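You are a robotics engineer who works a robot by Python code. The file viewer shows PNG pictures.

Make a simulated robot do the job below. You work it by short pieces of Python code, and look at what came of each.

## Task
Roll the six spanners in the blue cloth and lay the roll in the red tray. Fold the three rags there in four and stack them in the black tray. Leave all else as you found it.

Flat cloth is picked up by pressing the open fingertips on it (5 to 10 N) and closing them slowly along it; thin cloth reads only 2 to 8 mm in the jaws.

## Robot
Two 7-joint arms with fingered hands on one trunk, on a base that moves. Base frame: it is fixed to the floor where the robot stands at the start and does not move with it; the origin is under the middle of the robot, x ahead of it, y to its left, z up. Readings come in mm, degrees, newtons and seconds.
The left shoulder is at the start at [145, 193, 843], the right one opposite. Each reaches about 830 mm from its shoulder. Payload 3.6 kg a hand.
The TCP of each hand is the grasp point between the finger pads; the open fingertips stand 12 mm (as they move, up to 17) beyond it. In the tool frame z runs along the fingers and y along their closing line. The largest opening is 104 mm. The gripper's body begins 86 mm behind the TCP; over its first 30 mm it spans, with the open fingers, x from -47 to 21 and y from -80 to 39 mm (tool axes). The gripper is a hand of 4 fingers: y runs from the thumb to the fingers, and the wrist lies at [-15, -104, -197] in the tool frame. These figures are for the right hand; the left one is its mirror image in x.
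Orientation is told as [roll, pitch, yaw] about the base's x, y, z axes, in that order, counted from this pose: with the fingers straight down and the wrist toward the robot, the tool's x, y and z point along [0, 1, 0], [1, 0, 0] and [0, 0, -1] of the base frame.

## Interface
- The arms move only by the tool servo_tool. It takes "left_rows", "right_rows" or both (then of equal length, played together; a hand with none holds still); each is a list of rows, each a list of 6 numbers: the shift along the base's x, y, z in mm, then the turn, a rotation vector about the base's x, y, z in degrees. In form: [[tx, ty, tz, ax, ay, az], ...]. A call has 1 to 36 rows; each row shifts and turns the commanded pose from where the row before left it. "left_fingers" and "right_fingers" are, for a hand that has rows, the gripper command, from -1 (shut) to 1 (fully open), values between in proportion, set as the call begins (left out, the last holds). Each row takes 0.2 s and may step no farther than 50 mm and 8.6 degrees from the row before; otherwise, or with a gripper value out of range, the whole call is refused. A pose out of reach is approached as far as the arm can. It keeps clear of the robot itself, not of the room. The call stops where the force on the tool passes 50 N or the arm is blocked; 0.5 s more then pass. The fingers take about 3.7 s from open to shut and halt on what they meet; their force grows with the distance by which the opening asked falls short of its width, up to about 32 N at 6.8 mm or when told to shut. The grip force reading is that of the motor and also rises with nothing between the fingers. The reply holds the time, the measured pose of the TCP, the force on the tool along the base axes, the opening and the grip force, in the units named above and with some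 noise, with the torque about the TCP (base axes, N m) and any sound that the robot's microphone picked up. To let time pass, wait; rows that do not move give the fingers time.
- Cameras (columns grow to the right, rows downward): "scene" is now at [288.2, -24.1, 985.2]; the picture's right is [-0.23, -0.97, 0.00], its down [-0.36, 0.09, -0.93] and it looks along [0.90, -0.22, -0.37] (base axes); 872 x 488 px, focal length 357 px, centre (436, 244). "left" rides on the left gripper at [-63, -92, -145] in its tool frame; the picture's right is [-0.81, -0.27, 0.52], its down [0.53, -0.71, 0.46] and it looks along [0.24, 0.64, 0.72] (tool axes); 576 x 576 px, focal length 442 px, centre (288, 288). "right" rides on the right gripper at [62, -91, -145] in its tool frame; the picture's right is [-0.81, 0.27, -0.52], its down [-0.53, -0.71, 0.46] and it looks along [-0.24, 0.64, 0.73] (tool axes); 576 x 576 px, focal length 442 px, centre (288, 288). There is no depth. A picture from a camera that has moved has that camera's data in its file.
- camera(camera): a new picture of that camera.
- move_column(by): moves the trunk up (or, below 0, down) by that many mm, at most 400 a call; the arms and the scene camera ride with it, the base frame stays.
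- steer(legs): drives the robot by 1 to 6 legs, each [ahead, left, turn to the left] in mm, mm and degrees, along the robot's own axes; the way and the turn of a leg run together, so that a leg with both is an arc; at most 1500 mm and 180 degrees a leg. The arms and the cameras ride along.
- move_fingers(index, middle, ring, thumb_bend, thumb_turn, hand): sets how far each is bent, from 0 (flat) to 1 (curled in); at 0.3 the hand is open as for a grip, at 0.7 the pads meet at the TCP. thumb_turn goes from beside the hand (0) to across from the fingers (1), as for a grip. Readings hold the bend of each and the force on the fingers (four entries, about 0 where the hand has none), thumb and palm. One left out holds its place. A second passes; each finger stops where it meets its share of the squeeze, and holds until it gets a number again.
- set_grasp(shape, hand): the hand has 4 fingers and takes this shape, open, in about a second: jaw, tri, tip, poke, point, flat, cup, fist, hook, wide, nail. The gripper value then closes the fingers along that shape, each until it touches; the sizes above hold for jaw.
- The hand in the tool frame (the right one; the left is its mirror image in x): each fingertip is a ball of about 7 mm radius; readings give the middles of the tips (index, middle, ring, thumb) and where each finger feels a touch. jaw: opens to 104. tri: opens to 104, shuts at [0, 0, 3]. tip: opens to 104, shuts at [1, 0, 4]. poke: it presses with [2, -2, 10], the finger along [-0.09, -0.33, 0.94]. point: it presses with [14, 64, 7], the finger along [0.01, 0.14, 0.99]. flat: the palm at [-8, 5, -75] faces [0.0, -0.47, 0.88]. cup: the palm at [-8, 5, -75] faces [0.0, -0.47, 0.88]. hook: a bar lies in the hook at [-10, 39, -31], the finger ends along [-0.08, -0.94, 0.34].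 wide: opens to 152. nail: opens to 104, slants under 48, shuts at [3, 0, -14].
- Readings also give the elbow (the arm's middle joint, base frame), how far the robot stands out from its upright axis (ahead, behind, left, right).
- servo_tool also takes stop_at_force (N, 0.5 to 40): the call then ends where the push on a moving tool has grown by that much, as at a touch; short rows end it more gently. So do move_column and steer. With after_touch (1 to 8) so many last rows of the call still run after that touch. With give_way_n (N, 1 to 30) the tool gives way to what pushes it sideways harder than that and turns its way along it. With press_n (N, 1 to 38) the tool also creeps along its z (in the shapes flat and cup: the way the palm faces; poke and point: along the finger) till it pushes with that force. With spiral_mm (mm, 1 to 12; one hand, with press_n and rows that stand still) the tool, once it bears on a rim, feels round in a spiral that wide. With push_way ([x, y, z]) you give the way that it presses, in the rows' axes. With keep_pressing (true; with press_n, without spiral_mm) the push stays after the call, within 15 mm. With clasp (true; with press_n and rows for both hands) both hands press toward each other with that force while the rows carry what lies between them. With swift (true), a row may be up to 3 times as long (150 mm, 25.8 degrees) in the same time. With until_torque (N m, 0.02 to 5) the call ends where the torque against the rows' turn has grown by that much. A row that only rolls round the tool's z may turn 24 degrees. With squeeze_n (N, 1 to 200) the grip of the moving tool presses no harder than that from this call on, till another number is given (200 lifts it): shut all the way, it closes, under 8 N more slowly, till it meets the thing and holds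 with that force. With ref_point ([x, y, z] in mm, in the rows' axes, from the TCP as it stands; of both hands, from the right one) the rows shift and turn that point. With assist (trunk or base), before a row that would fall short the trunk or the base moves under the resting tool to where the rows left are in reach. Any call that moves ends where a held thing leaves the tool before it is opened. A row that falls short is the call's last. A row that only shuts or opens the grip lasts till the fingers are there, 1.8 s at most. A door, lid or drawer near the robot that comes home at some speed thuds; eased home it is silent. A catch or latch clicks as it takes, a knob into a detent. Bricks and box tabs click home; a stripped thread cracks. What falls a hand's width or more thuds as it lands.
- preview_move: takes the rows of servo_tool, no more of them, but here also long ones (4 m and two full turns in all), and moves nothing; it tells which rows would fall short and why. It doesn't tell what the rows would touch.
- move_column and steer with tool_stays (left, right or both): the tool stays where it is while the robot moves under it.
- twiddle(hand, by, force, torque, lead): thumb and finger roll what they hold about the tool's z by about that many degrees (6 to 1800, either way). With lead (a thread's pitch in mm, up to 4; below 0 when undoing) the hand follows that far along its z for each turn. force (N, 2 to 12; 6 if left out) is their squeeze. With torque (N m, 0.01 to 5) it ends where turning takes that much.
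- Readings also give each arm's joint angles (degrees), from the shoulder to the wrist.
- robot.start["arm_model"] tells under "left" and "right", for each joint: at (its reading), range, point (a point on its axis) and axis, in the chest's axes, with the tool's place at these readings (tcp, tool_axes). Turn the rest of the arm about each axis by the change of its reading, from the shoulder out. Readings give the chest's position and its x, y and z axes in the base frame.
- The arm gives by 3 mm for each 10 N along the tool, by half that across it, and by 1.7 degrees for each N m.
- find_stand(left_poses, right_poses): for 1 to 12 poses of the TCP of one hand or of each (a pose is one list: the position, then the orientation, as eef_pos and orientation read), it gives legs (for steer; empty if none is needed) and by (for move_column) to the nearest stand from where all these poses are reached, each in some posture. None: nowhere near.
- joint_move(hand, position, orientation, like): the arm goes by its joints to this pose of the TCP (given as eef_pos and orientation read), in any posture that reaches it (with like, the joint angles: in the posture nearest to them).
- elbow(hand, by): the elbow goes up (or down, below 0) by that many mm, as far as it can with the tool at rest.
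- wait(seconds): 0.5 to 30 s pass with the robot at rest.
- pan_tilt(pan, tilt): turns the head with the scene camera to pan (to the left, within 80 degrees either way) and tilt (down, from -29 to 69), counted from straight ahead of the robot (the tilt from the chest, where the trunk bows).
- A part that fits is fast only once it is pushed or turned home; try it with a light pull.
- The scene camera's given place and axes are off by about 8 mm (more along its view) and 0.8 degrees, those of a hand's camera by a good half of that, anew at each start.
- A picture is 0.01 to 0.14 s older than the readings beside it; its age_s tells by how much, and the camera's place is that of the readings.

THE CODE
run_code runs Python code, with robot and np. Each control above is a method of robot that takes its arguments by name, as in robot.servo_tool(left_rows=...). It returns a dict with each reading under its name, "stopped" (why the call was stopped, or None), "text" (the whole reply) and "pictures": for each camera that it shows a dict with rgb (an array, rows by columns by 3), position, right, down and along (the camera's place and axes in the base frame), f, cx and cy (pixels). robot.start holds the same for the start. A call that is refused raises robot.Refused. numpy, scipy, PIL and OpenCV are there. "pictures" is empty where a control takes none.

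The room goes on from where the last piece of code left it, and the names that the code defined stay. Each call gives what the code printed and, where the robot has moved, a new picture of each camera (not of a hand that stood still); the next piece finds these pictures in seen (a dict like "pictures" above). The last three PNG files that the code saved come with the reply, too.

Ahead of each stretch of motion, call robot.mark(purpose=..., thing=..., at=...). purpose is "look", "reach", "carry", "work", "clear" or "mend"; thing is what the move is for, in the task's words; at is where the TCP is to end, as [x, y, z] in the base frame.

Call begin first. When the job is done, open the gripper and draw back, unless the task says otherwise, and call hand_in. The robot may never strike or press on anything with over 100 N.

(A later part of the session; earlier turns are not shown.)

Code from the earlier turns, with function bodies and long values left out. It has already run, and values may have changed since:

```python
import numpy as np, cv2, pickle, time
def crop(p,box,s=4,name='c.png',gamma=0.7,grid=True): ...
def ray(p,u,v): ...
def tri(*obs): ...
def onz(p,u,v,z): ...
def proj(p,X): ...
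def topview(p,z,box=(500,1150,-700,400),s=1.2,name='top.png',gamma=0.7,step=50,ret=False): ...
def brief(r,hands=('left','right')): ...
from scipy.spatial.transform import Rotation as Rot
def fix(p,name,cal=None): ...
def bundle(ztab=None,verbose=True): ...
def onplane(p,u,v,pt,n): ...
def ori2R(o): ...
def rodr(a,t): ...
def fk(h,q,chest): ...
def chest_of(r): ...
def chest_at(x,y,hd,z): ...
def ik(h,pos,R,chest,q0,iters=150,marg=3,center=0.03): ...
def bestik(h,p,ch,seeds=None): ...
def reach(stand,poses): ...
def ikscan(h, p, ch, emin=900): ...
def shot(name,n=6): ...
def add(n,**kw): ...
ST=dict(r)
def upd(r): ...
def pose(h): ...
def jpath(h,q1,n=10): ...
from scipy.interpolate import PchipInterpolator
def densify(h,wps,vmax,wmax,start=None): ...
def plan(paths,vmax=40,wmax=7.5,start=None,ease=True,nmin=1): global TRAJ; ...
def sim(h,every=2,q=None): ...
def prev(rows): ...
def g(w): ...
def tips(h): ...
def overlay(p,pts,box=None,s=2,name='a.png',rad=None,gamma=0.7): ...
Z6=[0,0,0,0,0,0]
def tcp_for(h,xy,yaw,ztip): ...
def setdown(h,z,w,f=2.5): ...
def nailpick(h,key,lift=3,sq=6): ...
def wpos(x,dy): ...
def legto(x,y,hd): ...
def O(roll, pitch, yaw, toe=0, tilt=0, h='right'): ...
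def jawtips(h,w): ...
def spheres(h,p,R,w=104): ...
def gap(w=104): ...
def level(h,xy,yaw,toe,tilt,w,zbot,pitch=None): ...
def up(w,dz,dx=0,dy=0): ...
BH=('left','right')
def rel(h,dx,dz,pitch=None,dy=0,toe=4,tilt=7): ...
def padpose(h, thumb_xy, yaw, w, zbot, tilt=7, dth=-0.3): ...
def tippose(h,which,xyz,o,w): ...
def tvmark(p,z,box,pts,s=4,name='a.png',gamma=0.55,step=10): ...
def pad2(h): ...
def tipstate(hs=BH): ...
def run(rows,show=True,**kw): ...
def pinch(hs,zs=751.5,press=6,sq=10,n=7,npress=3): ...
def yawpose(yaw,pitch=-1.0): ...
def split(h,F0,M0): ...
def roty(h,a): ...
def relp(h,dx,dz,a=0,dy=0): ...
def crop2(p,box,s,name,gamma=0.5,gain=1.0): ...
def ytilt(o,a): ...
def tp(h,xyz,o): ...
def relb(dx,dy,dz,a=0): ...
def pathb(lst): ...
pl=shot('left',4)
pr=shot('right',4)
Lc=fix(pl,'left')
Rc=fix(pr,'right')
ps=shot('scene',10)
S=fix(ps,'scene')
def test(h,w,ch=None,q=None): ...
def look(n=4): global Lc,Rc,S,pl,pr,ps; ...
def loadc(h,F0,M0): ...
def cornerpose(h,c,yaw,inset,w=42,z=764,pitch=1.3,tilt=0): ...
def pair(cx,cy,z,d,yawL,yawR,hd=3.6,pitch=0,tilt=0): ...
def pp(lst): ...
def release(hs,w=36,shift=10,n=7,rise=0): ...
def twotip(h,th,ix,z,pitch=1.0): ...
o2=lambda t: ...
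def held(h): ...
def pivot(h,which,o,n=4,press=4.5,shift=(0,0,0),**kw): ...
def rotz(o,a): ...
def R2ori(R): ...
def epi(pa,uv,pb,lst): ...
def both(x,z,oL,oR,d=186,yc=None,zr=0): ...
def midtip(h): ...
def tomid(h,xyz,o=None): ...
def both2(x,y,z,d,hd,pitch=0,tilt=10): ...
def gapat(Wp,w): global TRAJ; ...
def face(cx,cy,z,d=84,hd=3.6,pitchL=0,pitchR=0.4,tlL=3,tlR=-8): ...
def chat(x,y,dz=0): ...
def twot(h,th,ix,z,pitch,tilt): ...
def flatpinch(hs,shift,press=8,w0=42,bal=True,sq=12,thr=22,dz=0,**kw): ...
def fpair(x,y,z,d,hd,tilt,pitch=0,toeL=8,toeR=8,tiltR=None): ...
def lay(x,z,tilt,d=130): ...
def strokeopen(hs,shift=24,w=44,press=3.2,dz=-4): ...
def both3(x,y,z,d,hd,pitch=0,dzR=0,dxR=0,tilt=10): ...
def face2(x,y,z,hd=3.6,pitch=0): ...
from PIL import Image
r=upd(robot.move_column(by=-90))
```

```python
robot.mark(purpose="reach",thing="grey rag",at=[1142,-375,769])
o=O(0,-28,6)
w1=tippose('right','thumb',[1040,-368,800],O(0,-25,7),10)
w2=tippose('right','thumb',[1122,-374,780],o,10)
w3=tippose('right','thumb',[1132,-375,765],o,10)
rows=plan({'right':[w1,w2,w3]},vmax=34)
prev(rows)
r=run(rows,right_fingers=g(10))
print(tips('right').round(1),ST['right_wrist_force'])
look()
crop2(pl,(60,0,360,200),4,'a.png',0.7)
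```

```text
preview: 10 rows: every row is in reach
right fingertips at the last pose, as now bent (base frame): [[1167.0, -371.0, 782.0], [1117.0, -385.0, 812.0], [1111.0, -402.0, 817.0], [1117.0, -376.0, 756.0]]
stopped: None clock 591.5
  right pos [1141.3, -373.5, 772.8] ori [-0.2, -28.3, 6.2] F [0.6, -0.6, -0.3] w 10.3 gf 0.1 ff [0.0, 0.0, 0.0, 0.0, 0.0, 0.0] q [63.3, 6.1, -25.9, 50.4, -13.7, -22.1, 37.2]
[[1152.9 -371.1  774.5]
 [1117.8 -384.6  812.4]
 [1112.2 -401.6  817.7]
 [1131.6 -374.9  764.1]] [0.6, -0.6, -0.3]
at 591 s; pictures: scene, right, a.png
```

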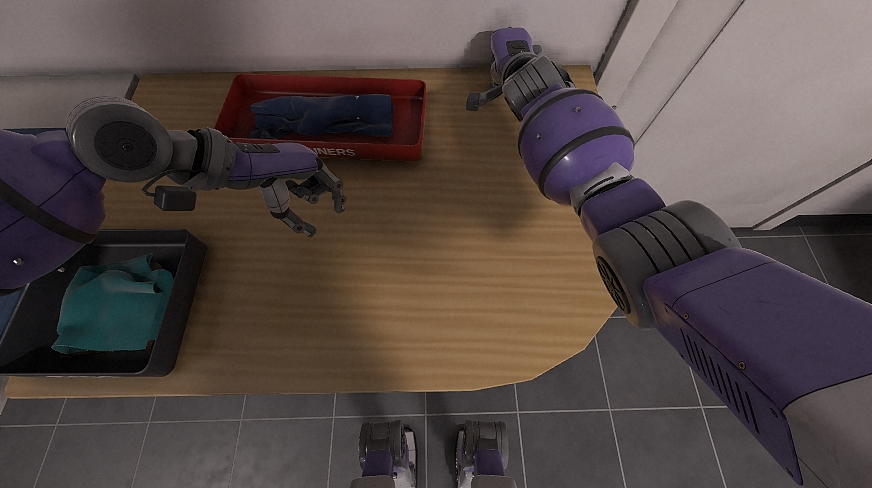

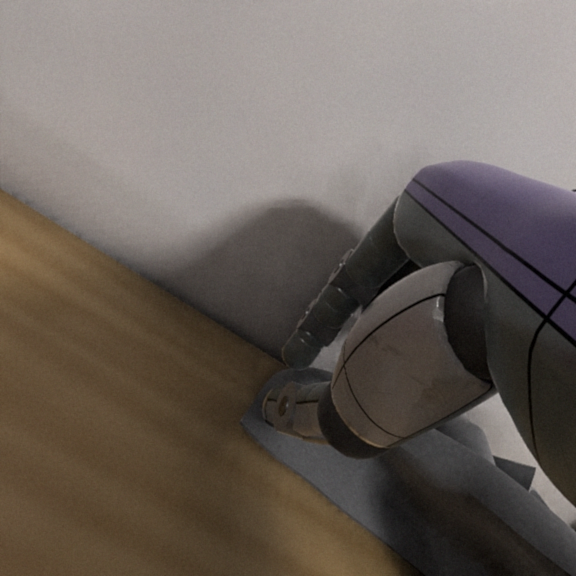

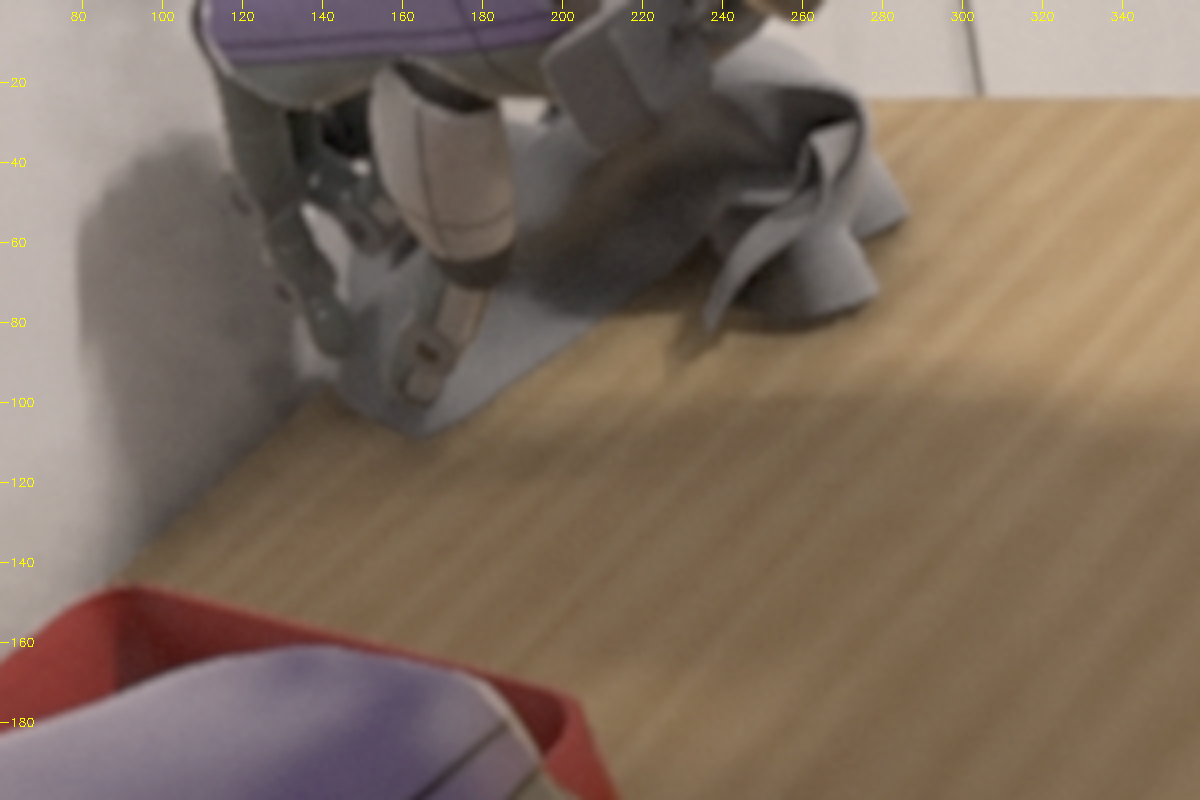

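```python
robot.mark(purpose="work",thing="grey rag",at=[800,-310,765])
run({'right_rows':[[0,0,-5,0,0,0],Z6,Z6]},press_n=4,push_way=[0,0,-1],show=False);tipstate(['right'])
p,R=pose('right');t=tips('right')[3];print(t.round(1))
way=np.array([t[:2],[1085,-335],[1000,-318],[900,-312],[800,-305]])
s=np.r_[0,np.cumsum(np.linalg.norm(np.diff(way,axis=0),axis=1))]
n=17;wv=np.ones(n);wv[0]=0.4;wv[1]=0.7;wv[-1]=0.5
P=PchipInterpolator(s,way)(np.r_[0,np.cumsum(wv)]/wv.sum()*s[-1])
rv=np.degrees((Rot.from_matrix(ori2R(O(0,-14,6)))*Rot.from_matrix(R).inv()).as_rotvec())
wr=np.r_[np.zeros(4),np.ones(n-4)];wr/=wr.sum()
rows={'right_rows':[list(d)+[0]+list(rv*k) for d,k in zip(np.diff(P,axis=0),wr)]}
r=run(rows,press_n=4,push_way=[0,0,-1],ref_point=list(map(float,t-p)))
print(tips('right').round(1))
look()
topview(S,752,box=(650,1200,-620,-120),s=2,name='t.png',gamma=0.7)
```

```text
right w 10.7 gf 0.1 d 21.1 [ 1.1 11.2  4.1] [-0.2 -9.7  1.9] z [767.6 759.6] F [0.1, -0.6, 4.0]
[1133.1 -374.6  759.6]
stopped: None clock 596.5
  right pos [810.8, -304.3, 766.1] ori [0.4, -13.9, 5.8] F [1.6, -0.8, 4.5] w 11.8 gf 0.1 ff [0.1, 0.0, 0.0, 0.0, 0.1, 0.1] q [12.4, 4.1, -31.0, 119.9, -28.1, -60.8, 31.2]
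[[ 822.5 -302.   764.8]
 [ 797.8 -314.7  810.5]
 [ 793.7 -331.5  817.3]
 [ 798.5 -305.3  760.4]]
at 597 s; pictures: scene, right, t.png
```

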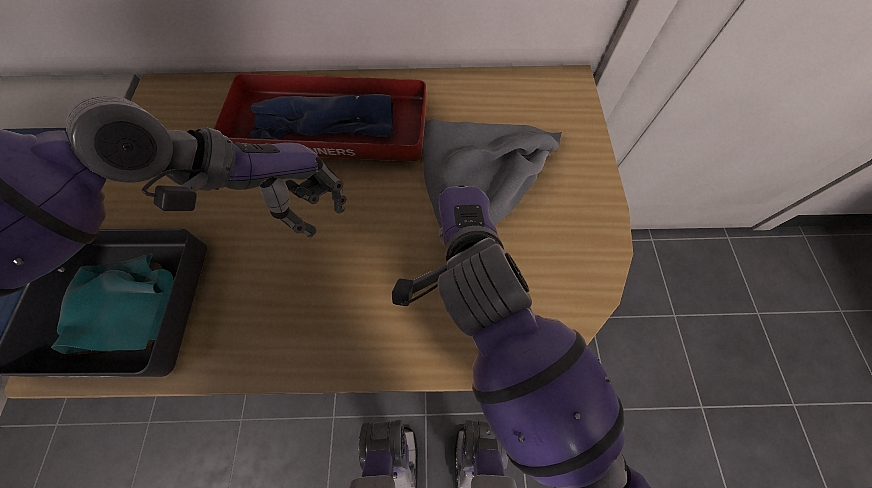

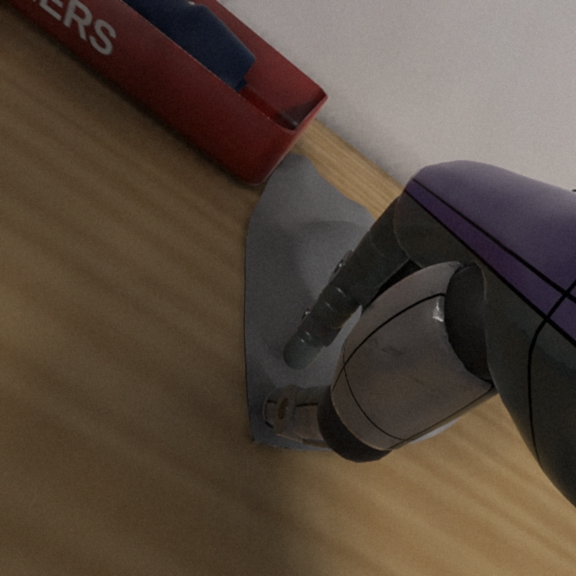

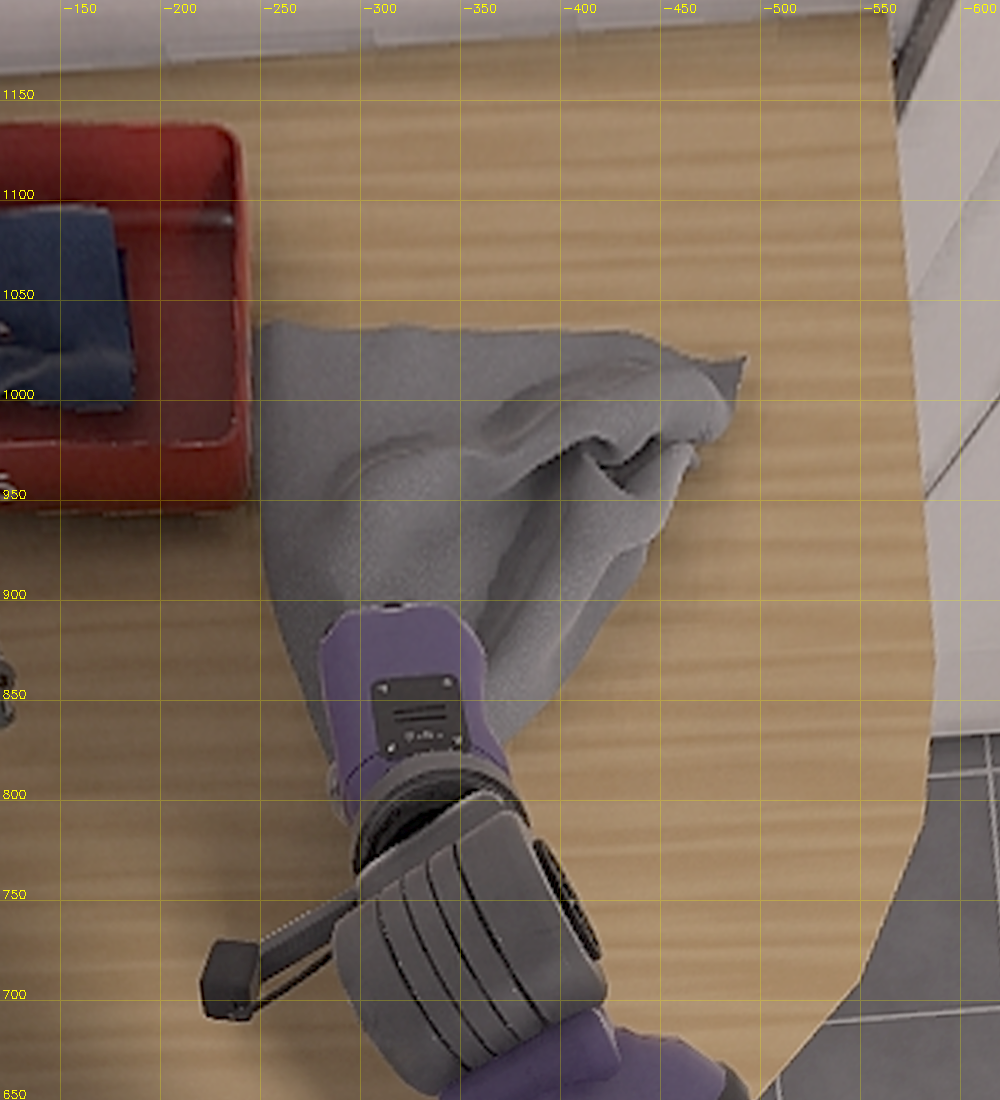

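```python
look(8)
crop2(ps,(410,105,580,245),7,'a.png',0.6)
crop2(pl,(100,0,460,240),3.5,'b.png',0.6)
```

```text
at 597 s; pictures: a.png, b.png
```

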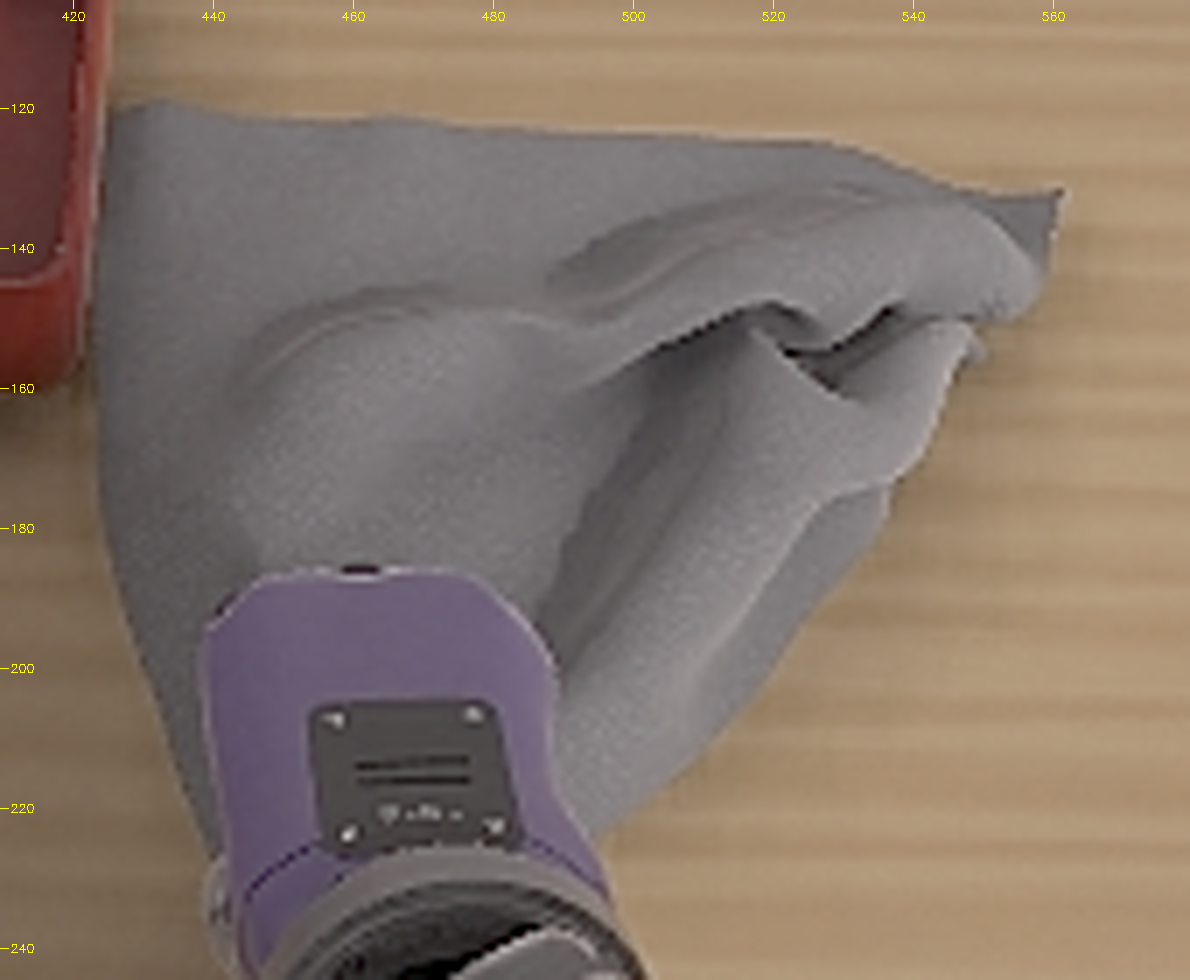

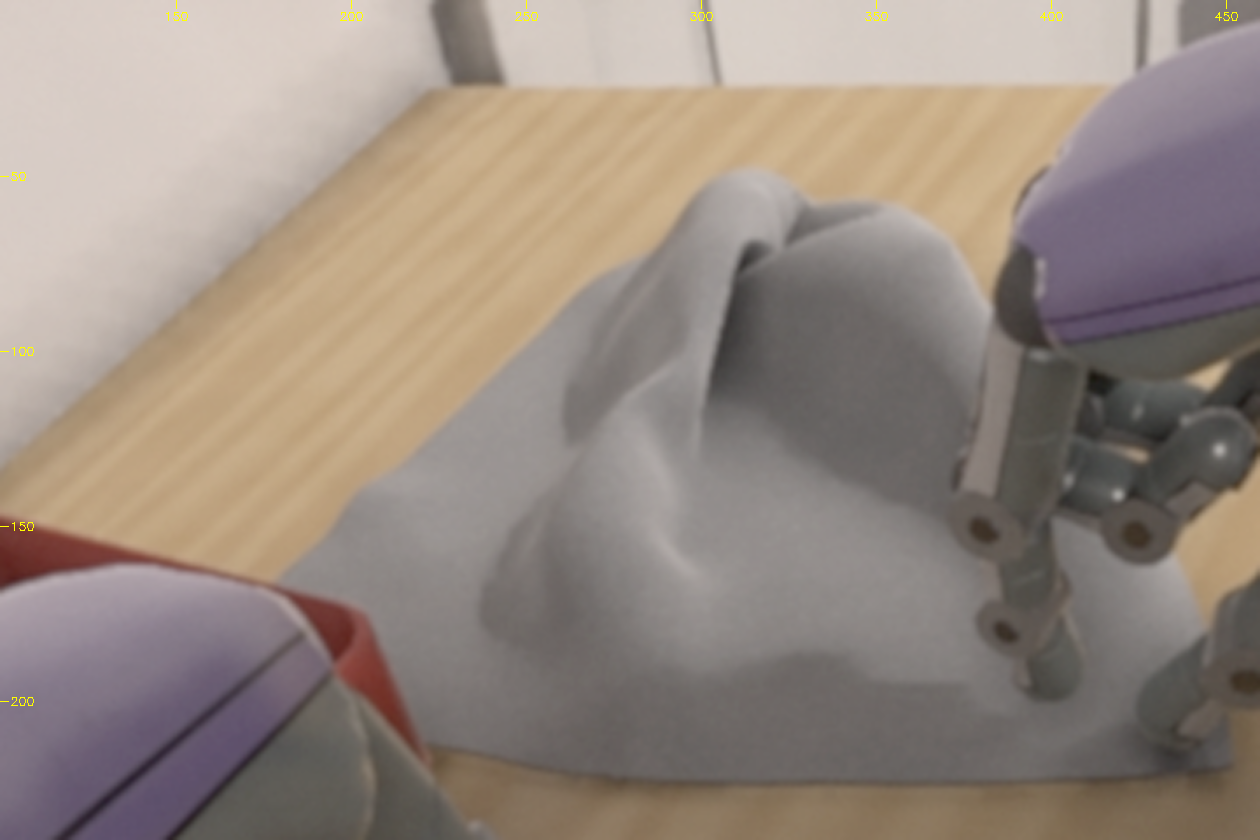

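```python
for uv in [(550,155),(536,175),(534,184),(524,196),(515,208),(495,223),(561,132),(428,121)]:
    print(uv,onz(S,*uv,751.5).round(0))
for uv in [(540,171),(527,176),(520,188),(510,203),(547,151),(517,152)]:
    print('ridge',uv,onz(S,*uv,785).round(0))
print(S['position'])
print(onz(Lc,451,218,751.5).round(0))
print(tri((S,517,152),(Lc,311,80)),tri((S,547,151),(Lc,345,58)))
print(ST['left_joint angles'],ST['left_width'])
```

```text
(550, 155) [ 969. -469.  752.]
(536, 175) [ 926. -443.  752.]
(534, 184) [ 908. -438.  752.]
(524, 196) [ 883. -421.  752.]
(515, 208) [ 860. -405.  752.]
(495, 223) [ 830. -372.  752.]
(561, 132) [1021. -493.  752.]
(428, 121) [1035. -252.  752.]
ridge (540, 171) [ 910. -440.  785.]
ridge (527, 176) [ 899. -419.  785.]
ridge (520, 188) [ 876. -407.  785.]
ridge (510, 203) [ 849. -391.  785.]
ridge (547, 151) [ 950. -454.  785.]
ridge (517, 152) [ 946. -405.  785.]
[ 564.49227004 -297.9901435  1259.21999949]
[ 786. -301.  752.]
(array([ 954. , -406.4,  776.9]), [1.4, 1.4]) (array([ 950.7, -456.2,  776.3]), [5.2, 5.2])
[49.8, 59.1, -44.0, 113.3, 80.8, -52.1, -5.1] 34.2
at 597 s; pictures: none, as the robot has not moved
```

```python
oR=O(0,-22,12,0,14,'right');oL=O(0,-20,-28,0,6,'left')
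wr=[tippose('right','thumb',[815,-335,785],O(0,-16,8,0,4,'right'),30),
    tippose('right','thumb',[870,-425,785],O(0,-20,12,0,12,'right'),60),
    tippose('right','thumb',[905,-448,768],oR,60),
    tippose('right','thumb',[918,-432,764],oR,60)]
wl=[tippose('left','thumb',[785,-135,812],O(0,-6,-38,0,16,'left'),30),
    tippose('left','thumb',[788,-215,795],O(0,-14,-32,0,10,'left'),30),
    tippose('left','thumb',[795,-290,776],oL,30),
    tippose('left','thumb',[797,-307,764],oL,30)]
rows=plan({'left':wl,'right':wr},vmax=32)
prev(rows);sim('left',3);sim('right',3)
for i in range(len(TRAJ['left'][0])):
    w={h:list(TRAJ[h][0][i])+list(yawpose(TRAJ[h][1][i].as_matrix())) for h in BH} if False else None
```

```text
preview: 9 rows: every row is in reach
left fingertips at the last pose, as now bent (base frame): [[835.0, -328.0, 779.0], [804.0, -296.0, 817.0], [807.0, -278.0, 821.0], [794.0, -306.0, 763.0]]
right fingertips at the last pose, as now bent (base frame): [[960.0, -421.0, 779.0], [935.0, -449.0, 818.0], [934.0, -467.0, 820.0], [938.0, -427.0, 771.0]]
3 tcp [ 804. -168.  813.] e0 [ 44.  55. -44. 119.  57. -42.   9.] wr [736. -40. 984.] el [ 517.  147. 1009.]
6 tcp [ 807. -242.  800.] e0 [ 35.  39. -44. 123.  24. -46.  24.] wr [ 701. -124.  958.] el [501.  85. 942.]
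9 tcp [ 815. -316.  774.] e0 [ 30.  22. -47. 115.   1. -45.  27.] wr [ 686. -207.  922.] el [486.   1. 896.]
3 tcp [ 855. -358.  797.] e0 [ 18.  18. -23. 124.  -4. -56.  29.] wr [ 706. -420.  952.] el [ 469. -572.  890.]
6 tcp [ 912. -426.  799.] e0 [ 24.  34. -18. 113.  22. -40.  25.] wr [ 763. -516.  940.] el [ 507. -650.  926.]
9 tcp [ 951. -426.  781.] e0 [ 31.  33. -22. 102.  28. -32.  21.] wr [ 801. -521.  916.] el [ 538. -643.  927.]
at 597 s; pictures: scene
```

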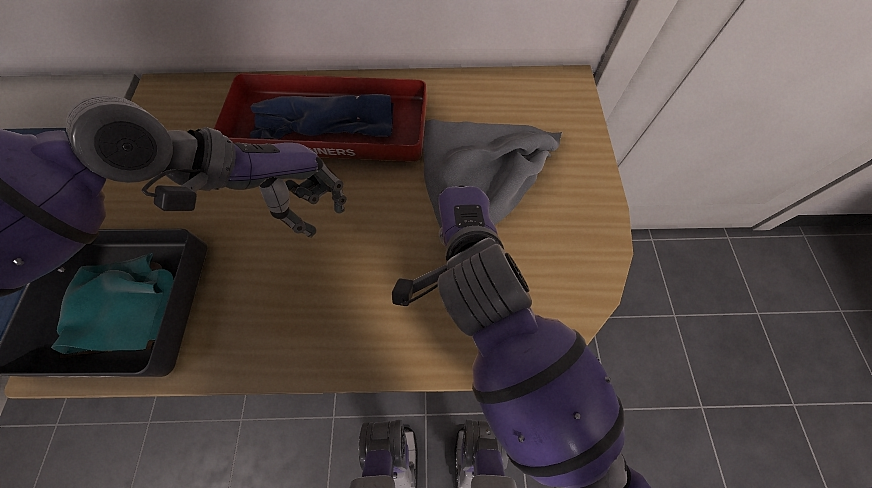

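```python
p0=list(pose('right')[0])+list(ST['right_orientation']);l0=list(pose('left')[0])+list(ST['left_orientation'])
rows=plan({'left':[up(l0,-1,0,-2)]+wl,'right':[up(p0,14,3,-3)]+wr},vmax=32)
if gap(60)>15:
    robot.mark(purpose="reach",thing="grey rag",at=[951,-426,781])
    r=run(rows,left_fingers=g(30),right_fingers=g(60))
    print([tips(h)[[0,3]].round(1) for h in BH])
    look()
    crop2(pr,(100,250,450,576),3,'a.png',0.6)
```

```text
min gap between hands 91 mm at row 9, end 91
stopped: None clock 598.8
  left pos [814.5, -316.8, 774.6] ori [-5.9, -20.1, -28.0] F [0.3, -0.2, 0.2] w 32.5 gf 0.1 ff [0.1, 0.0, 0.0, 0.0, 0.0, 0.0] q [29.1, 21.4, -45.8, 115.3, 1.4, -45.5, 25.1]
  right pos [949.8, -424.9, 778.9] ori [13.8, -21.8, 12.3] F [0.3, -1.0, -0.8] w 58.8 gf 0.1 ff [0.0, 0.1, 0.0, 0.1, 0.0, 0.0] q [32.1, 35.4, -24.4, 101.5, 25.8, -31.3, 24.8]
[array([[ 834.1, -328.3,  778.6],
       [ 796.3, -307.3,  763.2]]), array([[ 984.4, -416.7,  789.3],
       [ 916.2, -432.2,  762.3]])]
at 599 s; pictures: scene, right, left, a.png
```

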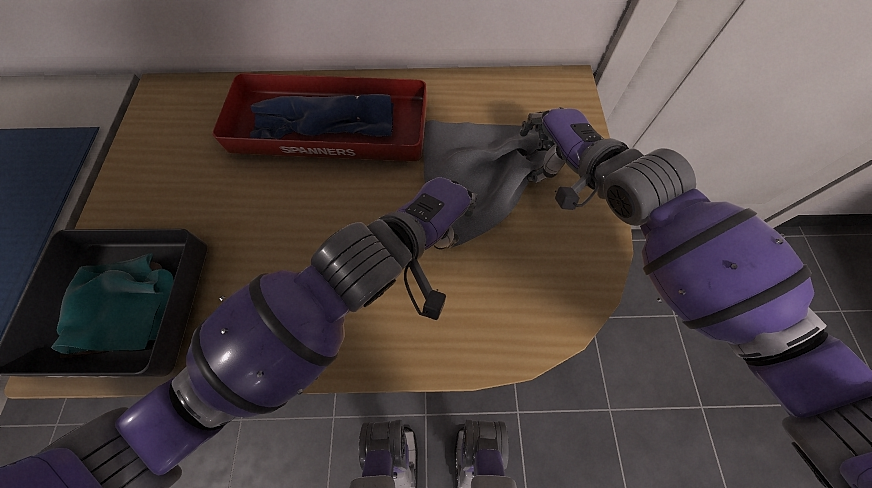

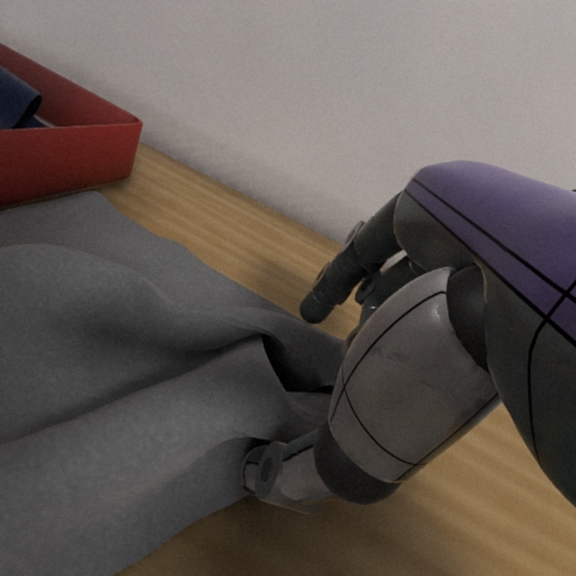

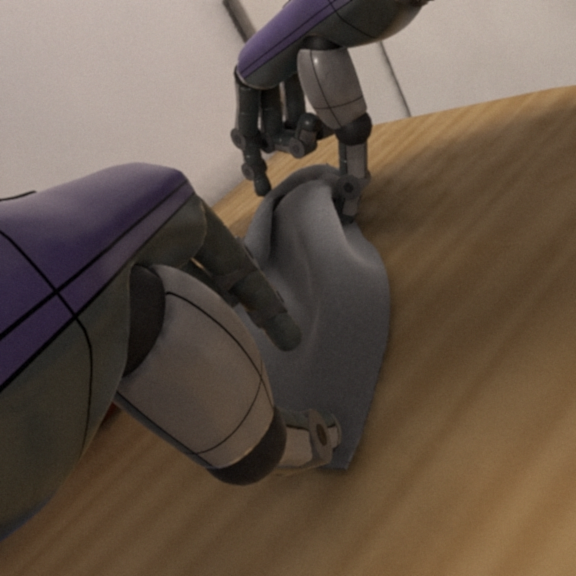

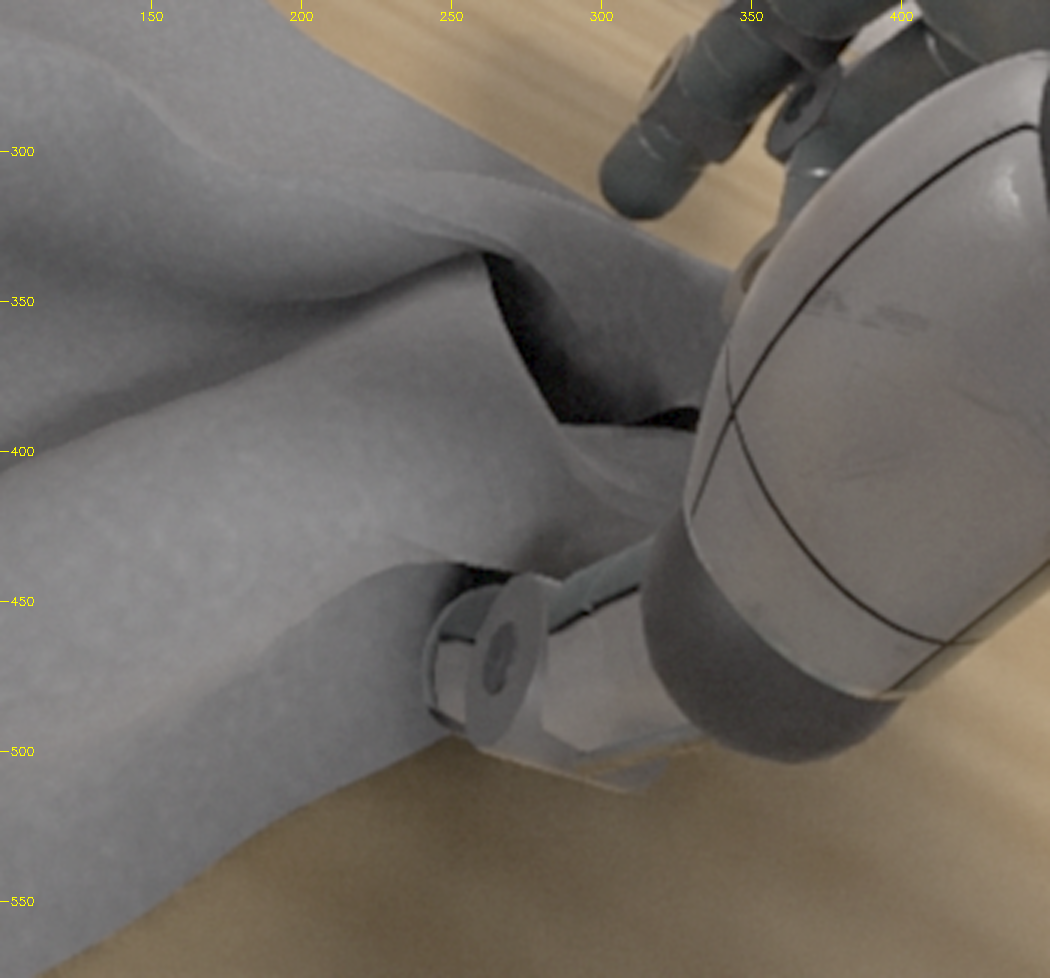

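```python
robot.mark(purpose="work",thing="grey rag",at=[725,-400,775])
run({'left_rows':[[0,0,-4,0,0,0],Z6,Z6],'right_rows':[[0,0,-3,0,0,0],Z6,Z6]},press_n=4,push_way=[0,0,-1],show=False);tipstate(BH)
a0=tips('left')[3][:2];e0=tips('right')[3][:2];d0=np.linalg.norm(e0-a0);an0=np.degrees(np.arctan2(*(e0-a0)[::-1]));print(a0,e0,d0,an0)
n=15;s=np.linspace(0,1,n+1);sm=lambda u:np.clip(u,0,1)**2*(3-2*np.clip(u,0,1))
A=a0+np.outer(sm((s-0.15)/0.85),np.array([715,-238])-a0)
an=np.radians(an0+(-99-an0)*sm(s/0.85*0.9+0.1*s)); dd=d0+3*sm(s*1.5)
E=A+np.c_[np.cos(an),np.sin(an)]*dd[:,None]
rows={'left_rows':[list(d)+[0,0,0,0] for d in np.diff(A,axis=0)],'right_rows':[list(d)+[0,0,0,0] for d in np.diff(E,axis=0)]}
print(E.round(0)[::3],np.linalg.norm(np.diff(E,axis=0),axis=1).max())
pv=robot.preview_move(**rows)['text'];print(pv[:200])
if 'every row is in reach' in pv:
    r=run(rows,press_n=4,push_way=[0,0,-1])
    print([tips(h)[3].round(1) for h in BH])
    look()
    topview(S,752,box=(600,1100,-600,-100),s=2,name='t.png',gamma=0.7)
```

```text
left w 31.5 gf 0.0 d 43.8 [-0.5 22.7  4.1] [  0.5 -21.1   2.8] z [773.5 759.6] F [-1.3, 0.2, 6.4]
   right w 58.6 gf 0.0 d 73.9 [-0.2 36.9  3.6] [ -0.4 -37.    2.8] z [785.8 759.3] F [-0.3, -1.8, 4.7]
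[ 797.7771326  -307.84569226] [ 916.54074869 -432.33486331] 172.05333537982298 -46.34834867548062
[[ 917. -432.]
 [ 900. -446.]
 [ 841. -457.]
 [ 761. -445.]
 [ 702. -421.]
 [ 688. -411.]] 27.397518204988454
every row is in reach
left fingertips at the last pose, as now bent (base frame): [[751.0, -257.0, 771.0], [721.0, -225.0, 809.0], [725.0, -208.0, 814.0], [715.0, -238.0, 757.0]]
right fingertips at t
stopped: None clock 603.4
  left pos [732.6, -247.1, 770.5] ori [-5.9, -20.2, -28.1] F [0.6, -1.3, 3.5] w 32.5 gf 0.1 ff [0.0, 0.0, 0.0, 0.1, 0.1, 0.0] q [11.8, 36.2, -39.4, 128.5, -1.6, -37.6, 28.2]
  right pos [721.7, -404.4, 777.3] ori [13.8, -21.8, 12.3] F [0.9, -1.8, 5.4] w 62.2 gf 0.1 ff [0.0, 0.0, 0.0, 0.1, 0.0, 0.1] q [-16.1, 27.6, -10.4, 133.1, 3.4, -25.5, 25.2]
[array([ 714.3, -237.6,  759.8]), array([ 687.6, -410.9,  760. ])]
at 603 s; pictures: scene, right, left, t.png
```

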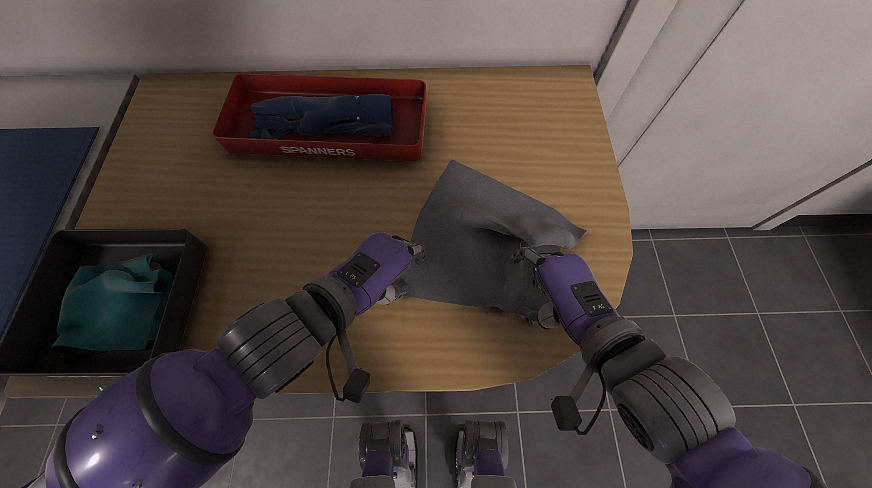

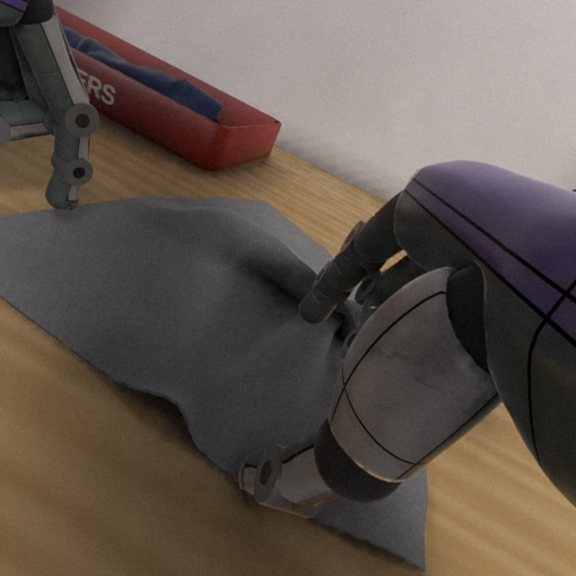

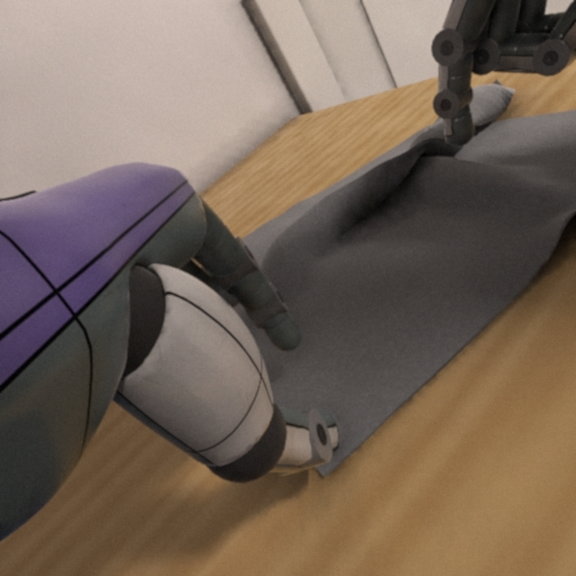

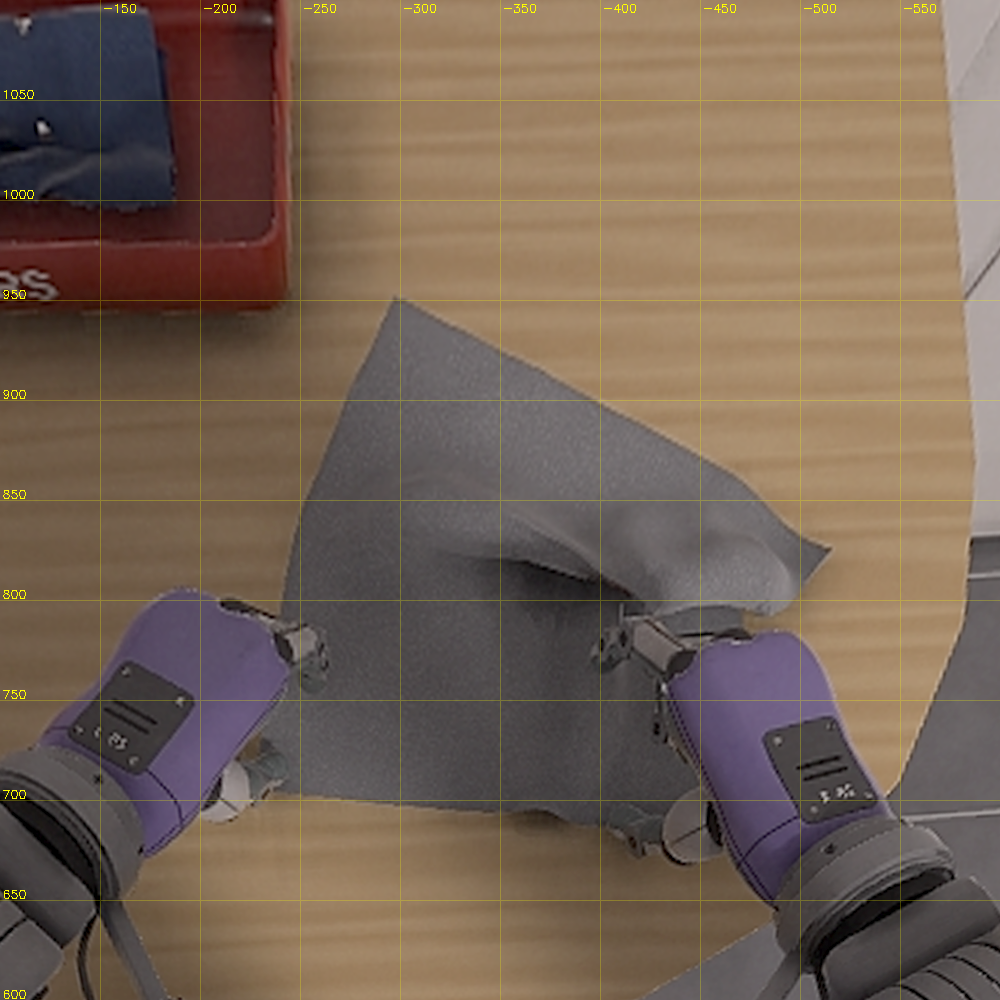

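```python
look(8)
crop2(ps,(470,170,610,290),8,'a.png',0.6)
crop2(pl,(380,50,576,220),5,'b.png',0.6)
print('D',onz(Rc,424,571,751.5).round(0),'G1',onz(Lc,325,478,751.5).round(0))
```

```text
D [ 695. -477.  752.] G1 [ 705. -228.  752.]
at 603 s; pictures: a.png, b.png
```

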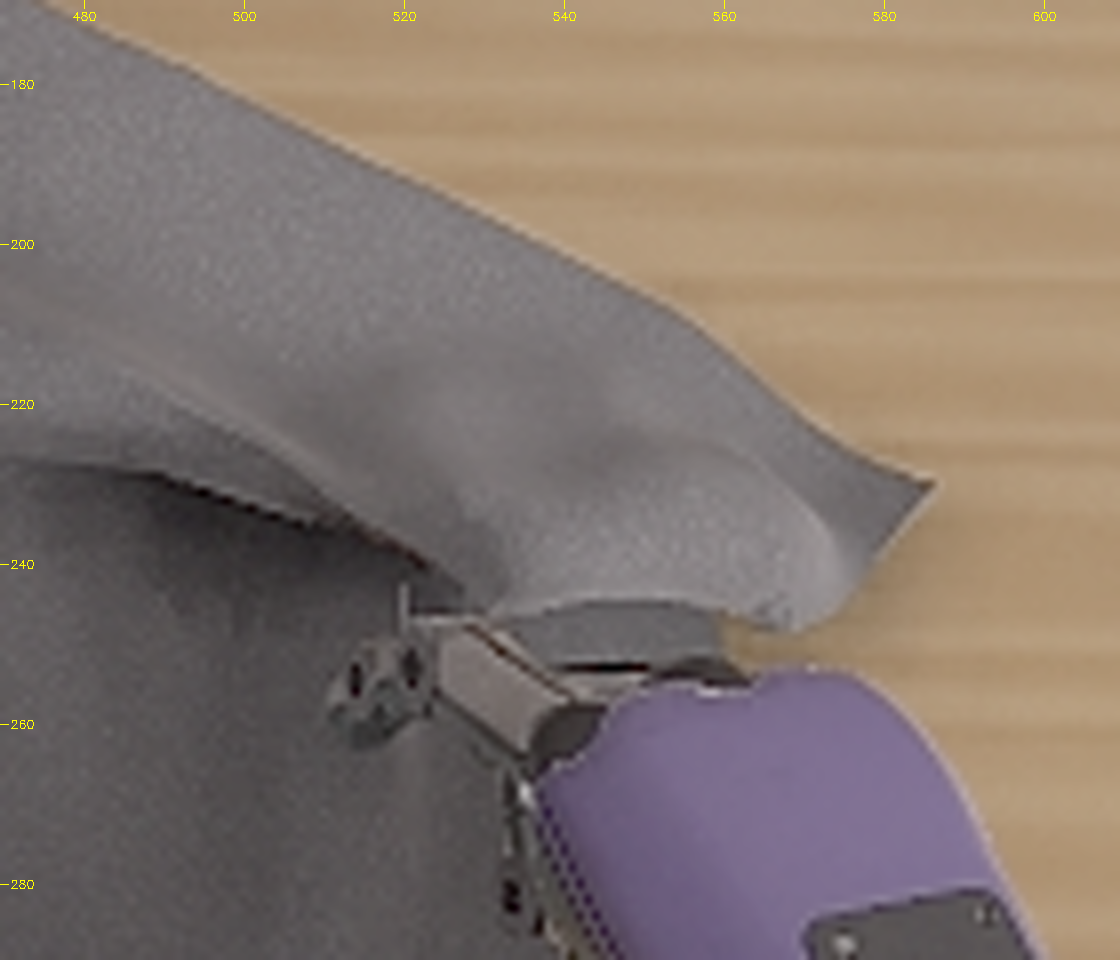

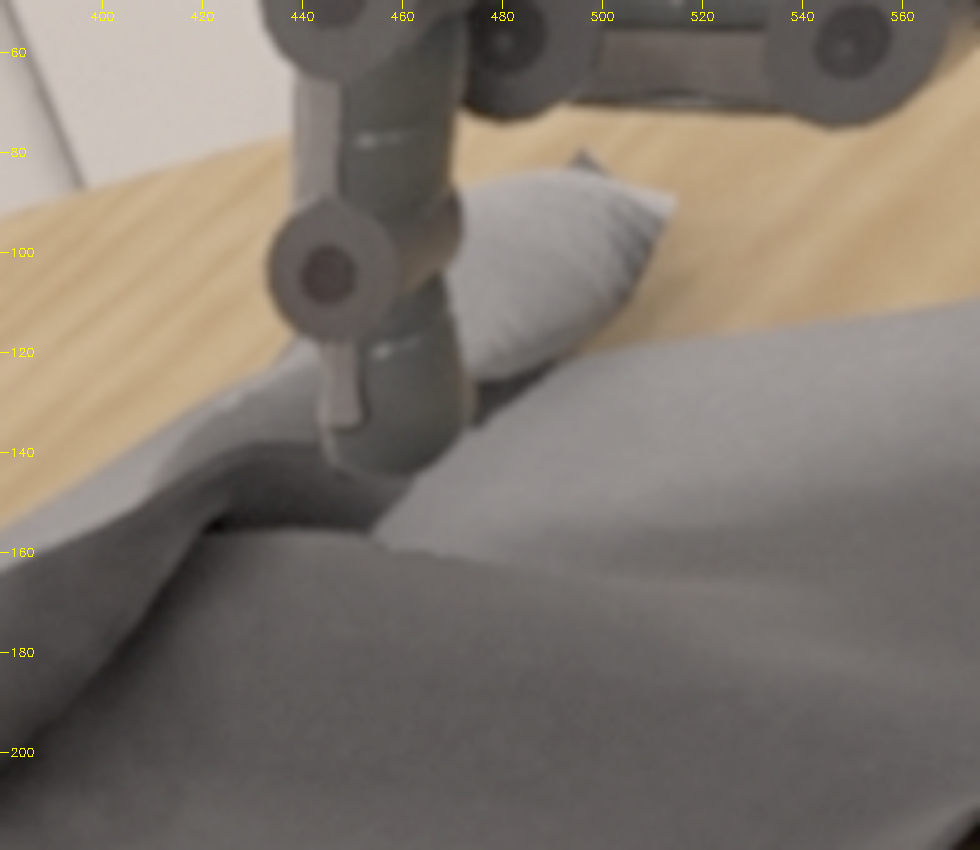

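```python
print(tri((S,586,230),(Lc,496,80)),tri((S,570,248),(Lc,514,90)))
for uv in [(574,232),(578,232),(555,212),(560,246)]: print(uv,onz(S,*uv,755).round(0))
oR=O(0,-22,48,0,8,'right');oL=O(0,-20,-42,0,6,'left')
p0=list(pose('right')[0])+list(ST['right_orientation']);l0=list(pose('left')[0])+list(ST['left_orientation'])
wr=[up(p0,16,3,-4),
    tippose('right','thumb',[750,-465,797],O(0,-22,28,0,12,'right'),40),
    tippose('right','thumb',[815,-502,792],oR,40),
    tippose('right','thumb',[826,-501,768],oR,40)]
wl=[up(l0,12,0,-3),
    tippose('left','thumb',[708,-290,780],O(0,-20,-33,0,6,'left'),30),
    tippose('left','thumb',[703,-385,777],oL,30),
    tippose('left','thumb',[702,-402,764],oL,30)]
rows=plan({'left':wl,'right':wr},vmax=32)
prev(rows);sim('left',3);sim('right',3);gap(45)
```

```text
(array([ 820. , -510.9,  762.3]), [0.2, 0.2]) (array([ 787.2, -482.4,  765.1]), [0.1, 0.1])
(574, 232) [ 819. -495.  755.]
(578, 232) [ 820. -501.  755.]
(555, 212) [ 854. -468.  755.]
(560, 246) [ 794. -471.  755.]
preview: 7 rows: every row is in reach
left fingertips at the last pose, as now bent (base frame): [[733.0, -430.0, 777.0], [711.0, -392.0, 815.0], [719.0, -376.0, 819.0], [701.0, -401.0, 762.0]]
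right fingertips at the last pose, as now bent (base frame): [[865.0, -456.0, 789.0], [840.0, -508.0, 819.0], [848.0, -523.0, 823.0], [818.0, -508.0, 761.0]]
3 tcp [ 725. -303.  790.] e0 [ 17.  30. -46. 130.  -1. -45.  24.] wr [ 606. -183.  938.] el [421.  38. 911.]
6 tcp [ 718. -405.  785.] e0 [ 25.  17. -57. 120.  -2. -49.  18.] wr [ 619. -268.  932.] el [459. -32. 885.]
7 tcp [ 717. -415.  774.] e0 [ 25.  15. -58. 117.  -3. -47.  19.] wr [ 619. -279.  922.] el [457. -41. 883.]
3 tcp [ 773. -455.  810.] e0 [ -4.  61. -12. 128.  28. -16.  27.] wr [ 652. -584.  947.] el [ 441. -758. 1042.]
6 tcp [ 836. -484.  800.] e0 [  87.   76. -106.  107.   19.   12.   49.] wr [ 754. -638.  940.] el [ 584. -774. 1132.]
7 tcp [ 843. -483.  781.] e0 [  82.   73. -103.  103.   20.   13.   47.] wr [ 761. -637.  921.] el [ 592. -767. 1117.]
min gap between hands 92 mm at row 7, end 92
at 603 s; pictures: scene
```

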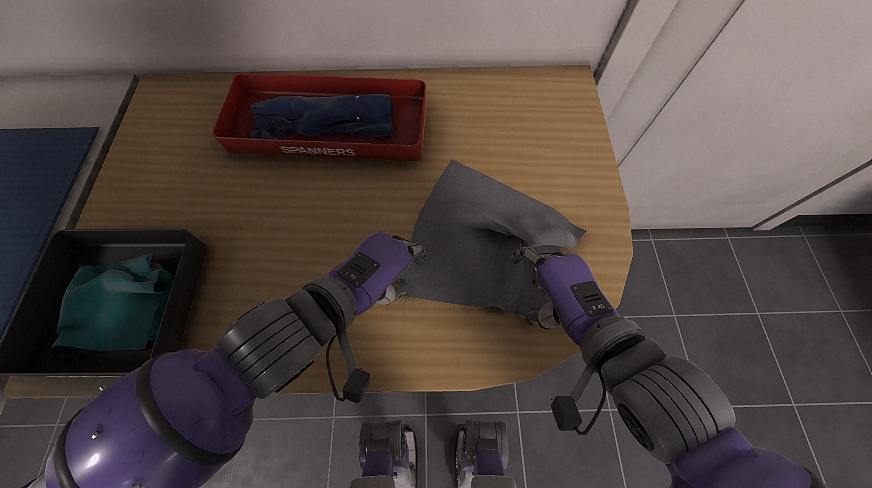

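```python
oR=O(0,-22,30,0,4,'right')
wr=[up(p0,16,3,-4),
    tippose('right','thumb',[750,-462,797],O(0,-22,22,0,9,'right'),40),
    tippose('right','thumb',[815,-492,794],oR,40),
    tippose('right','thumb',[824,-493,768],oR,40)]
rows=plan({'left':wl,'right':wr},vmax=30)
sim('right',3)
if gap(45)>25:
    robot.mark(purpose="reach",thing="grey rag",at=[845,-481,781])
    r=run(rows,left_fingers=g(30),right_fingers=g(40))
    print([tips(h)[[0,3]].round(1) for h in BH])
```

```text
3 tcp [ 766. -448.  810.] e0 [-10.  46.  -6. 134.  17. -27.  27.] wr [ 625. -553.  948.] el [ 388. -713.  996.]
6 tcp [ 828. -478.  808.] e0 [  7.  59. -15. 123.  28. -21.  25.] wr [ 694. -587.  950.] el [ 467. -751. 1025.]
8 tcp [ 845. -481.  781.] e0 [ 14.  59. -23. 115.  30. -17.  21.] wr [ 712. -591.  923.] el [ 486. -745. 1016.]
min gap between hands 68 mm at row 8, end 68
stopped: None clock 605.5
  left pos [716.2, -415.1, 772.4] ori [-5.8, -19.9, -42.1] F [0.1, -0.4, 0.0] w 31.7 gf 0.2 ff [0.0, 0.0, 0.0, 0.0, 0.0, 0.0] q [23.7, 14.8, -56.8, 117.1, -3.2, -46.7, 17.1]
  right pos [844.2, -480.8, 778.9] ori [3.9, -22.0, 29.8] F [0.3, -0.9, -0.3] w 40.1 gf 0.0 ff [0.0, 0.1, 0.0, 0.0, 0.0, 0.1] q [13.6, 58.0, -22.8, 115.3, 30.0, -16.9, 20.5]
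[array([[ 732.4, -431. ,  776.3],
       [ 700.8, -401.4,  761.8]]), array([[ 867.3, -467. ,  785.3],
       [ 822.9, -492.4,  765.7]])]
at 605 s; pictures: scene, right, left
```

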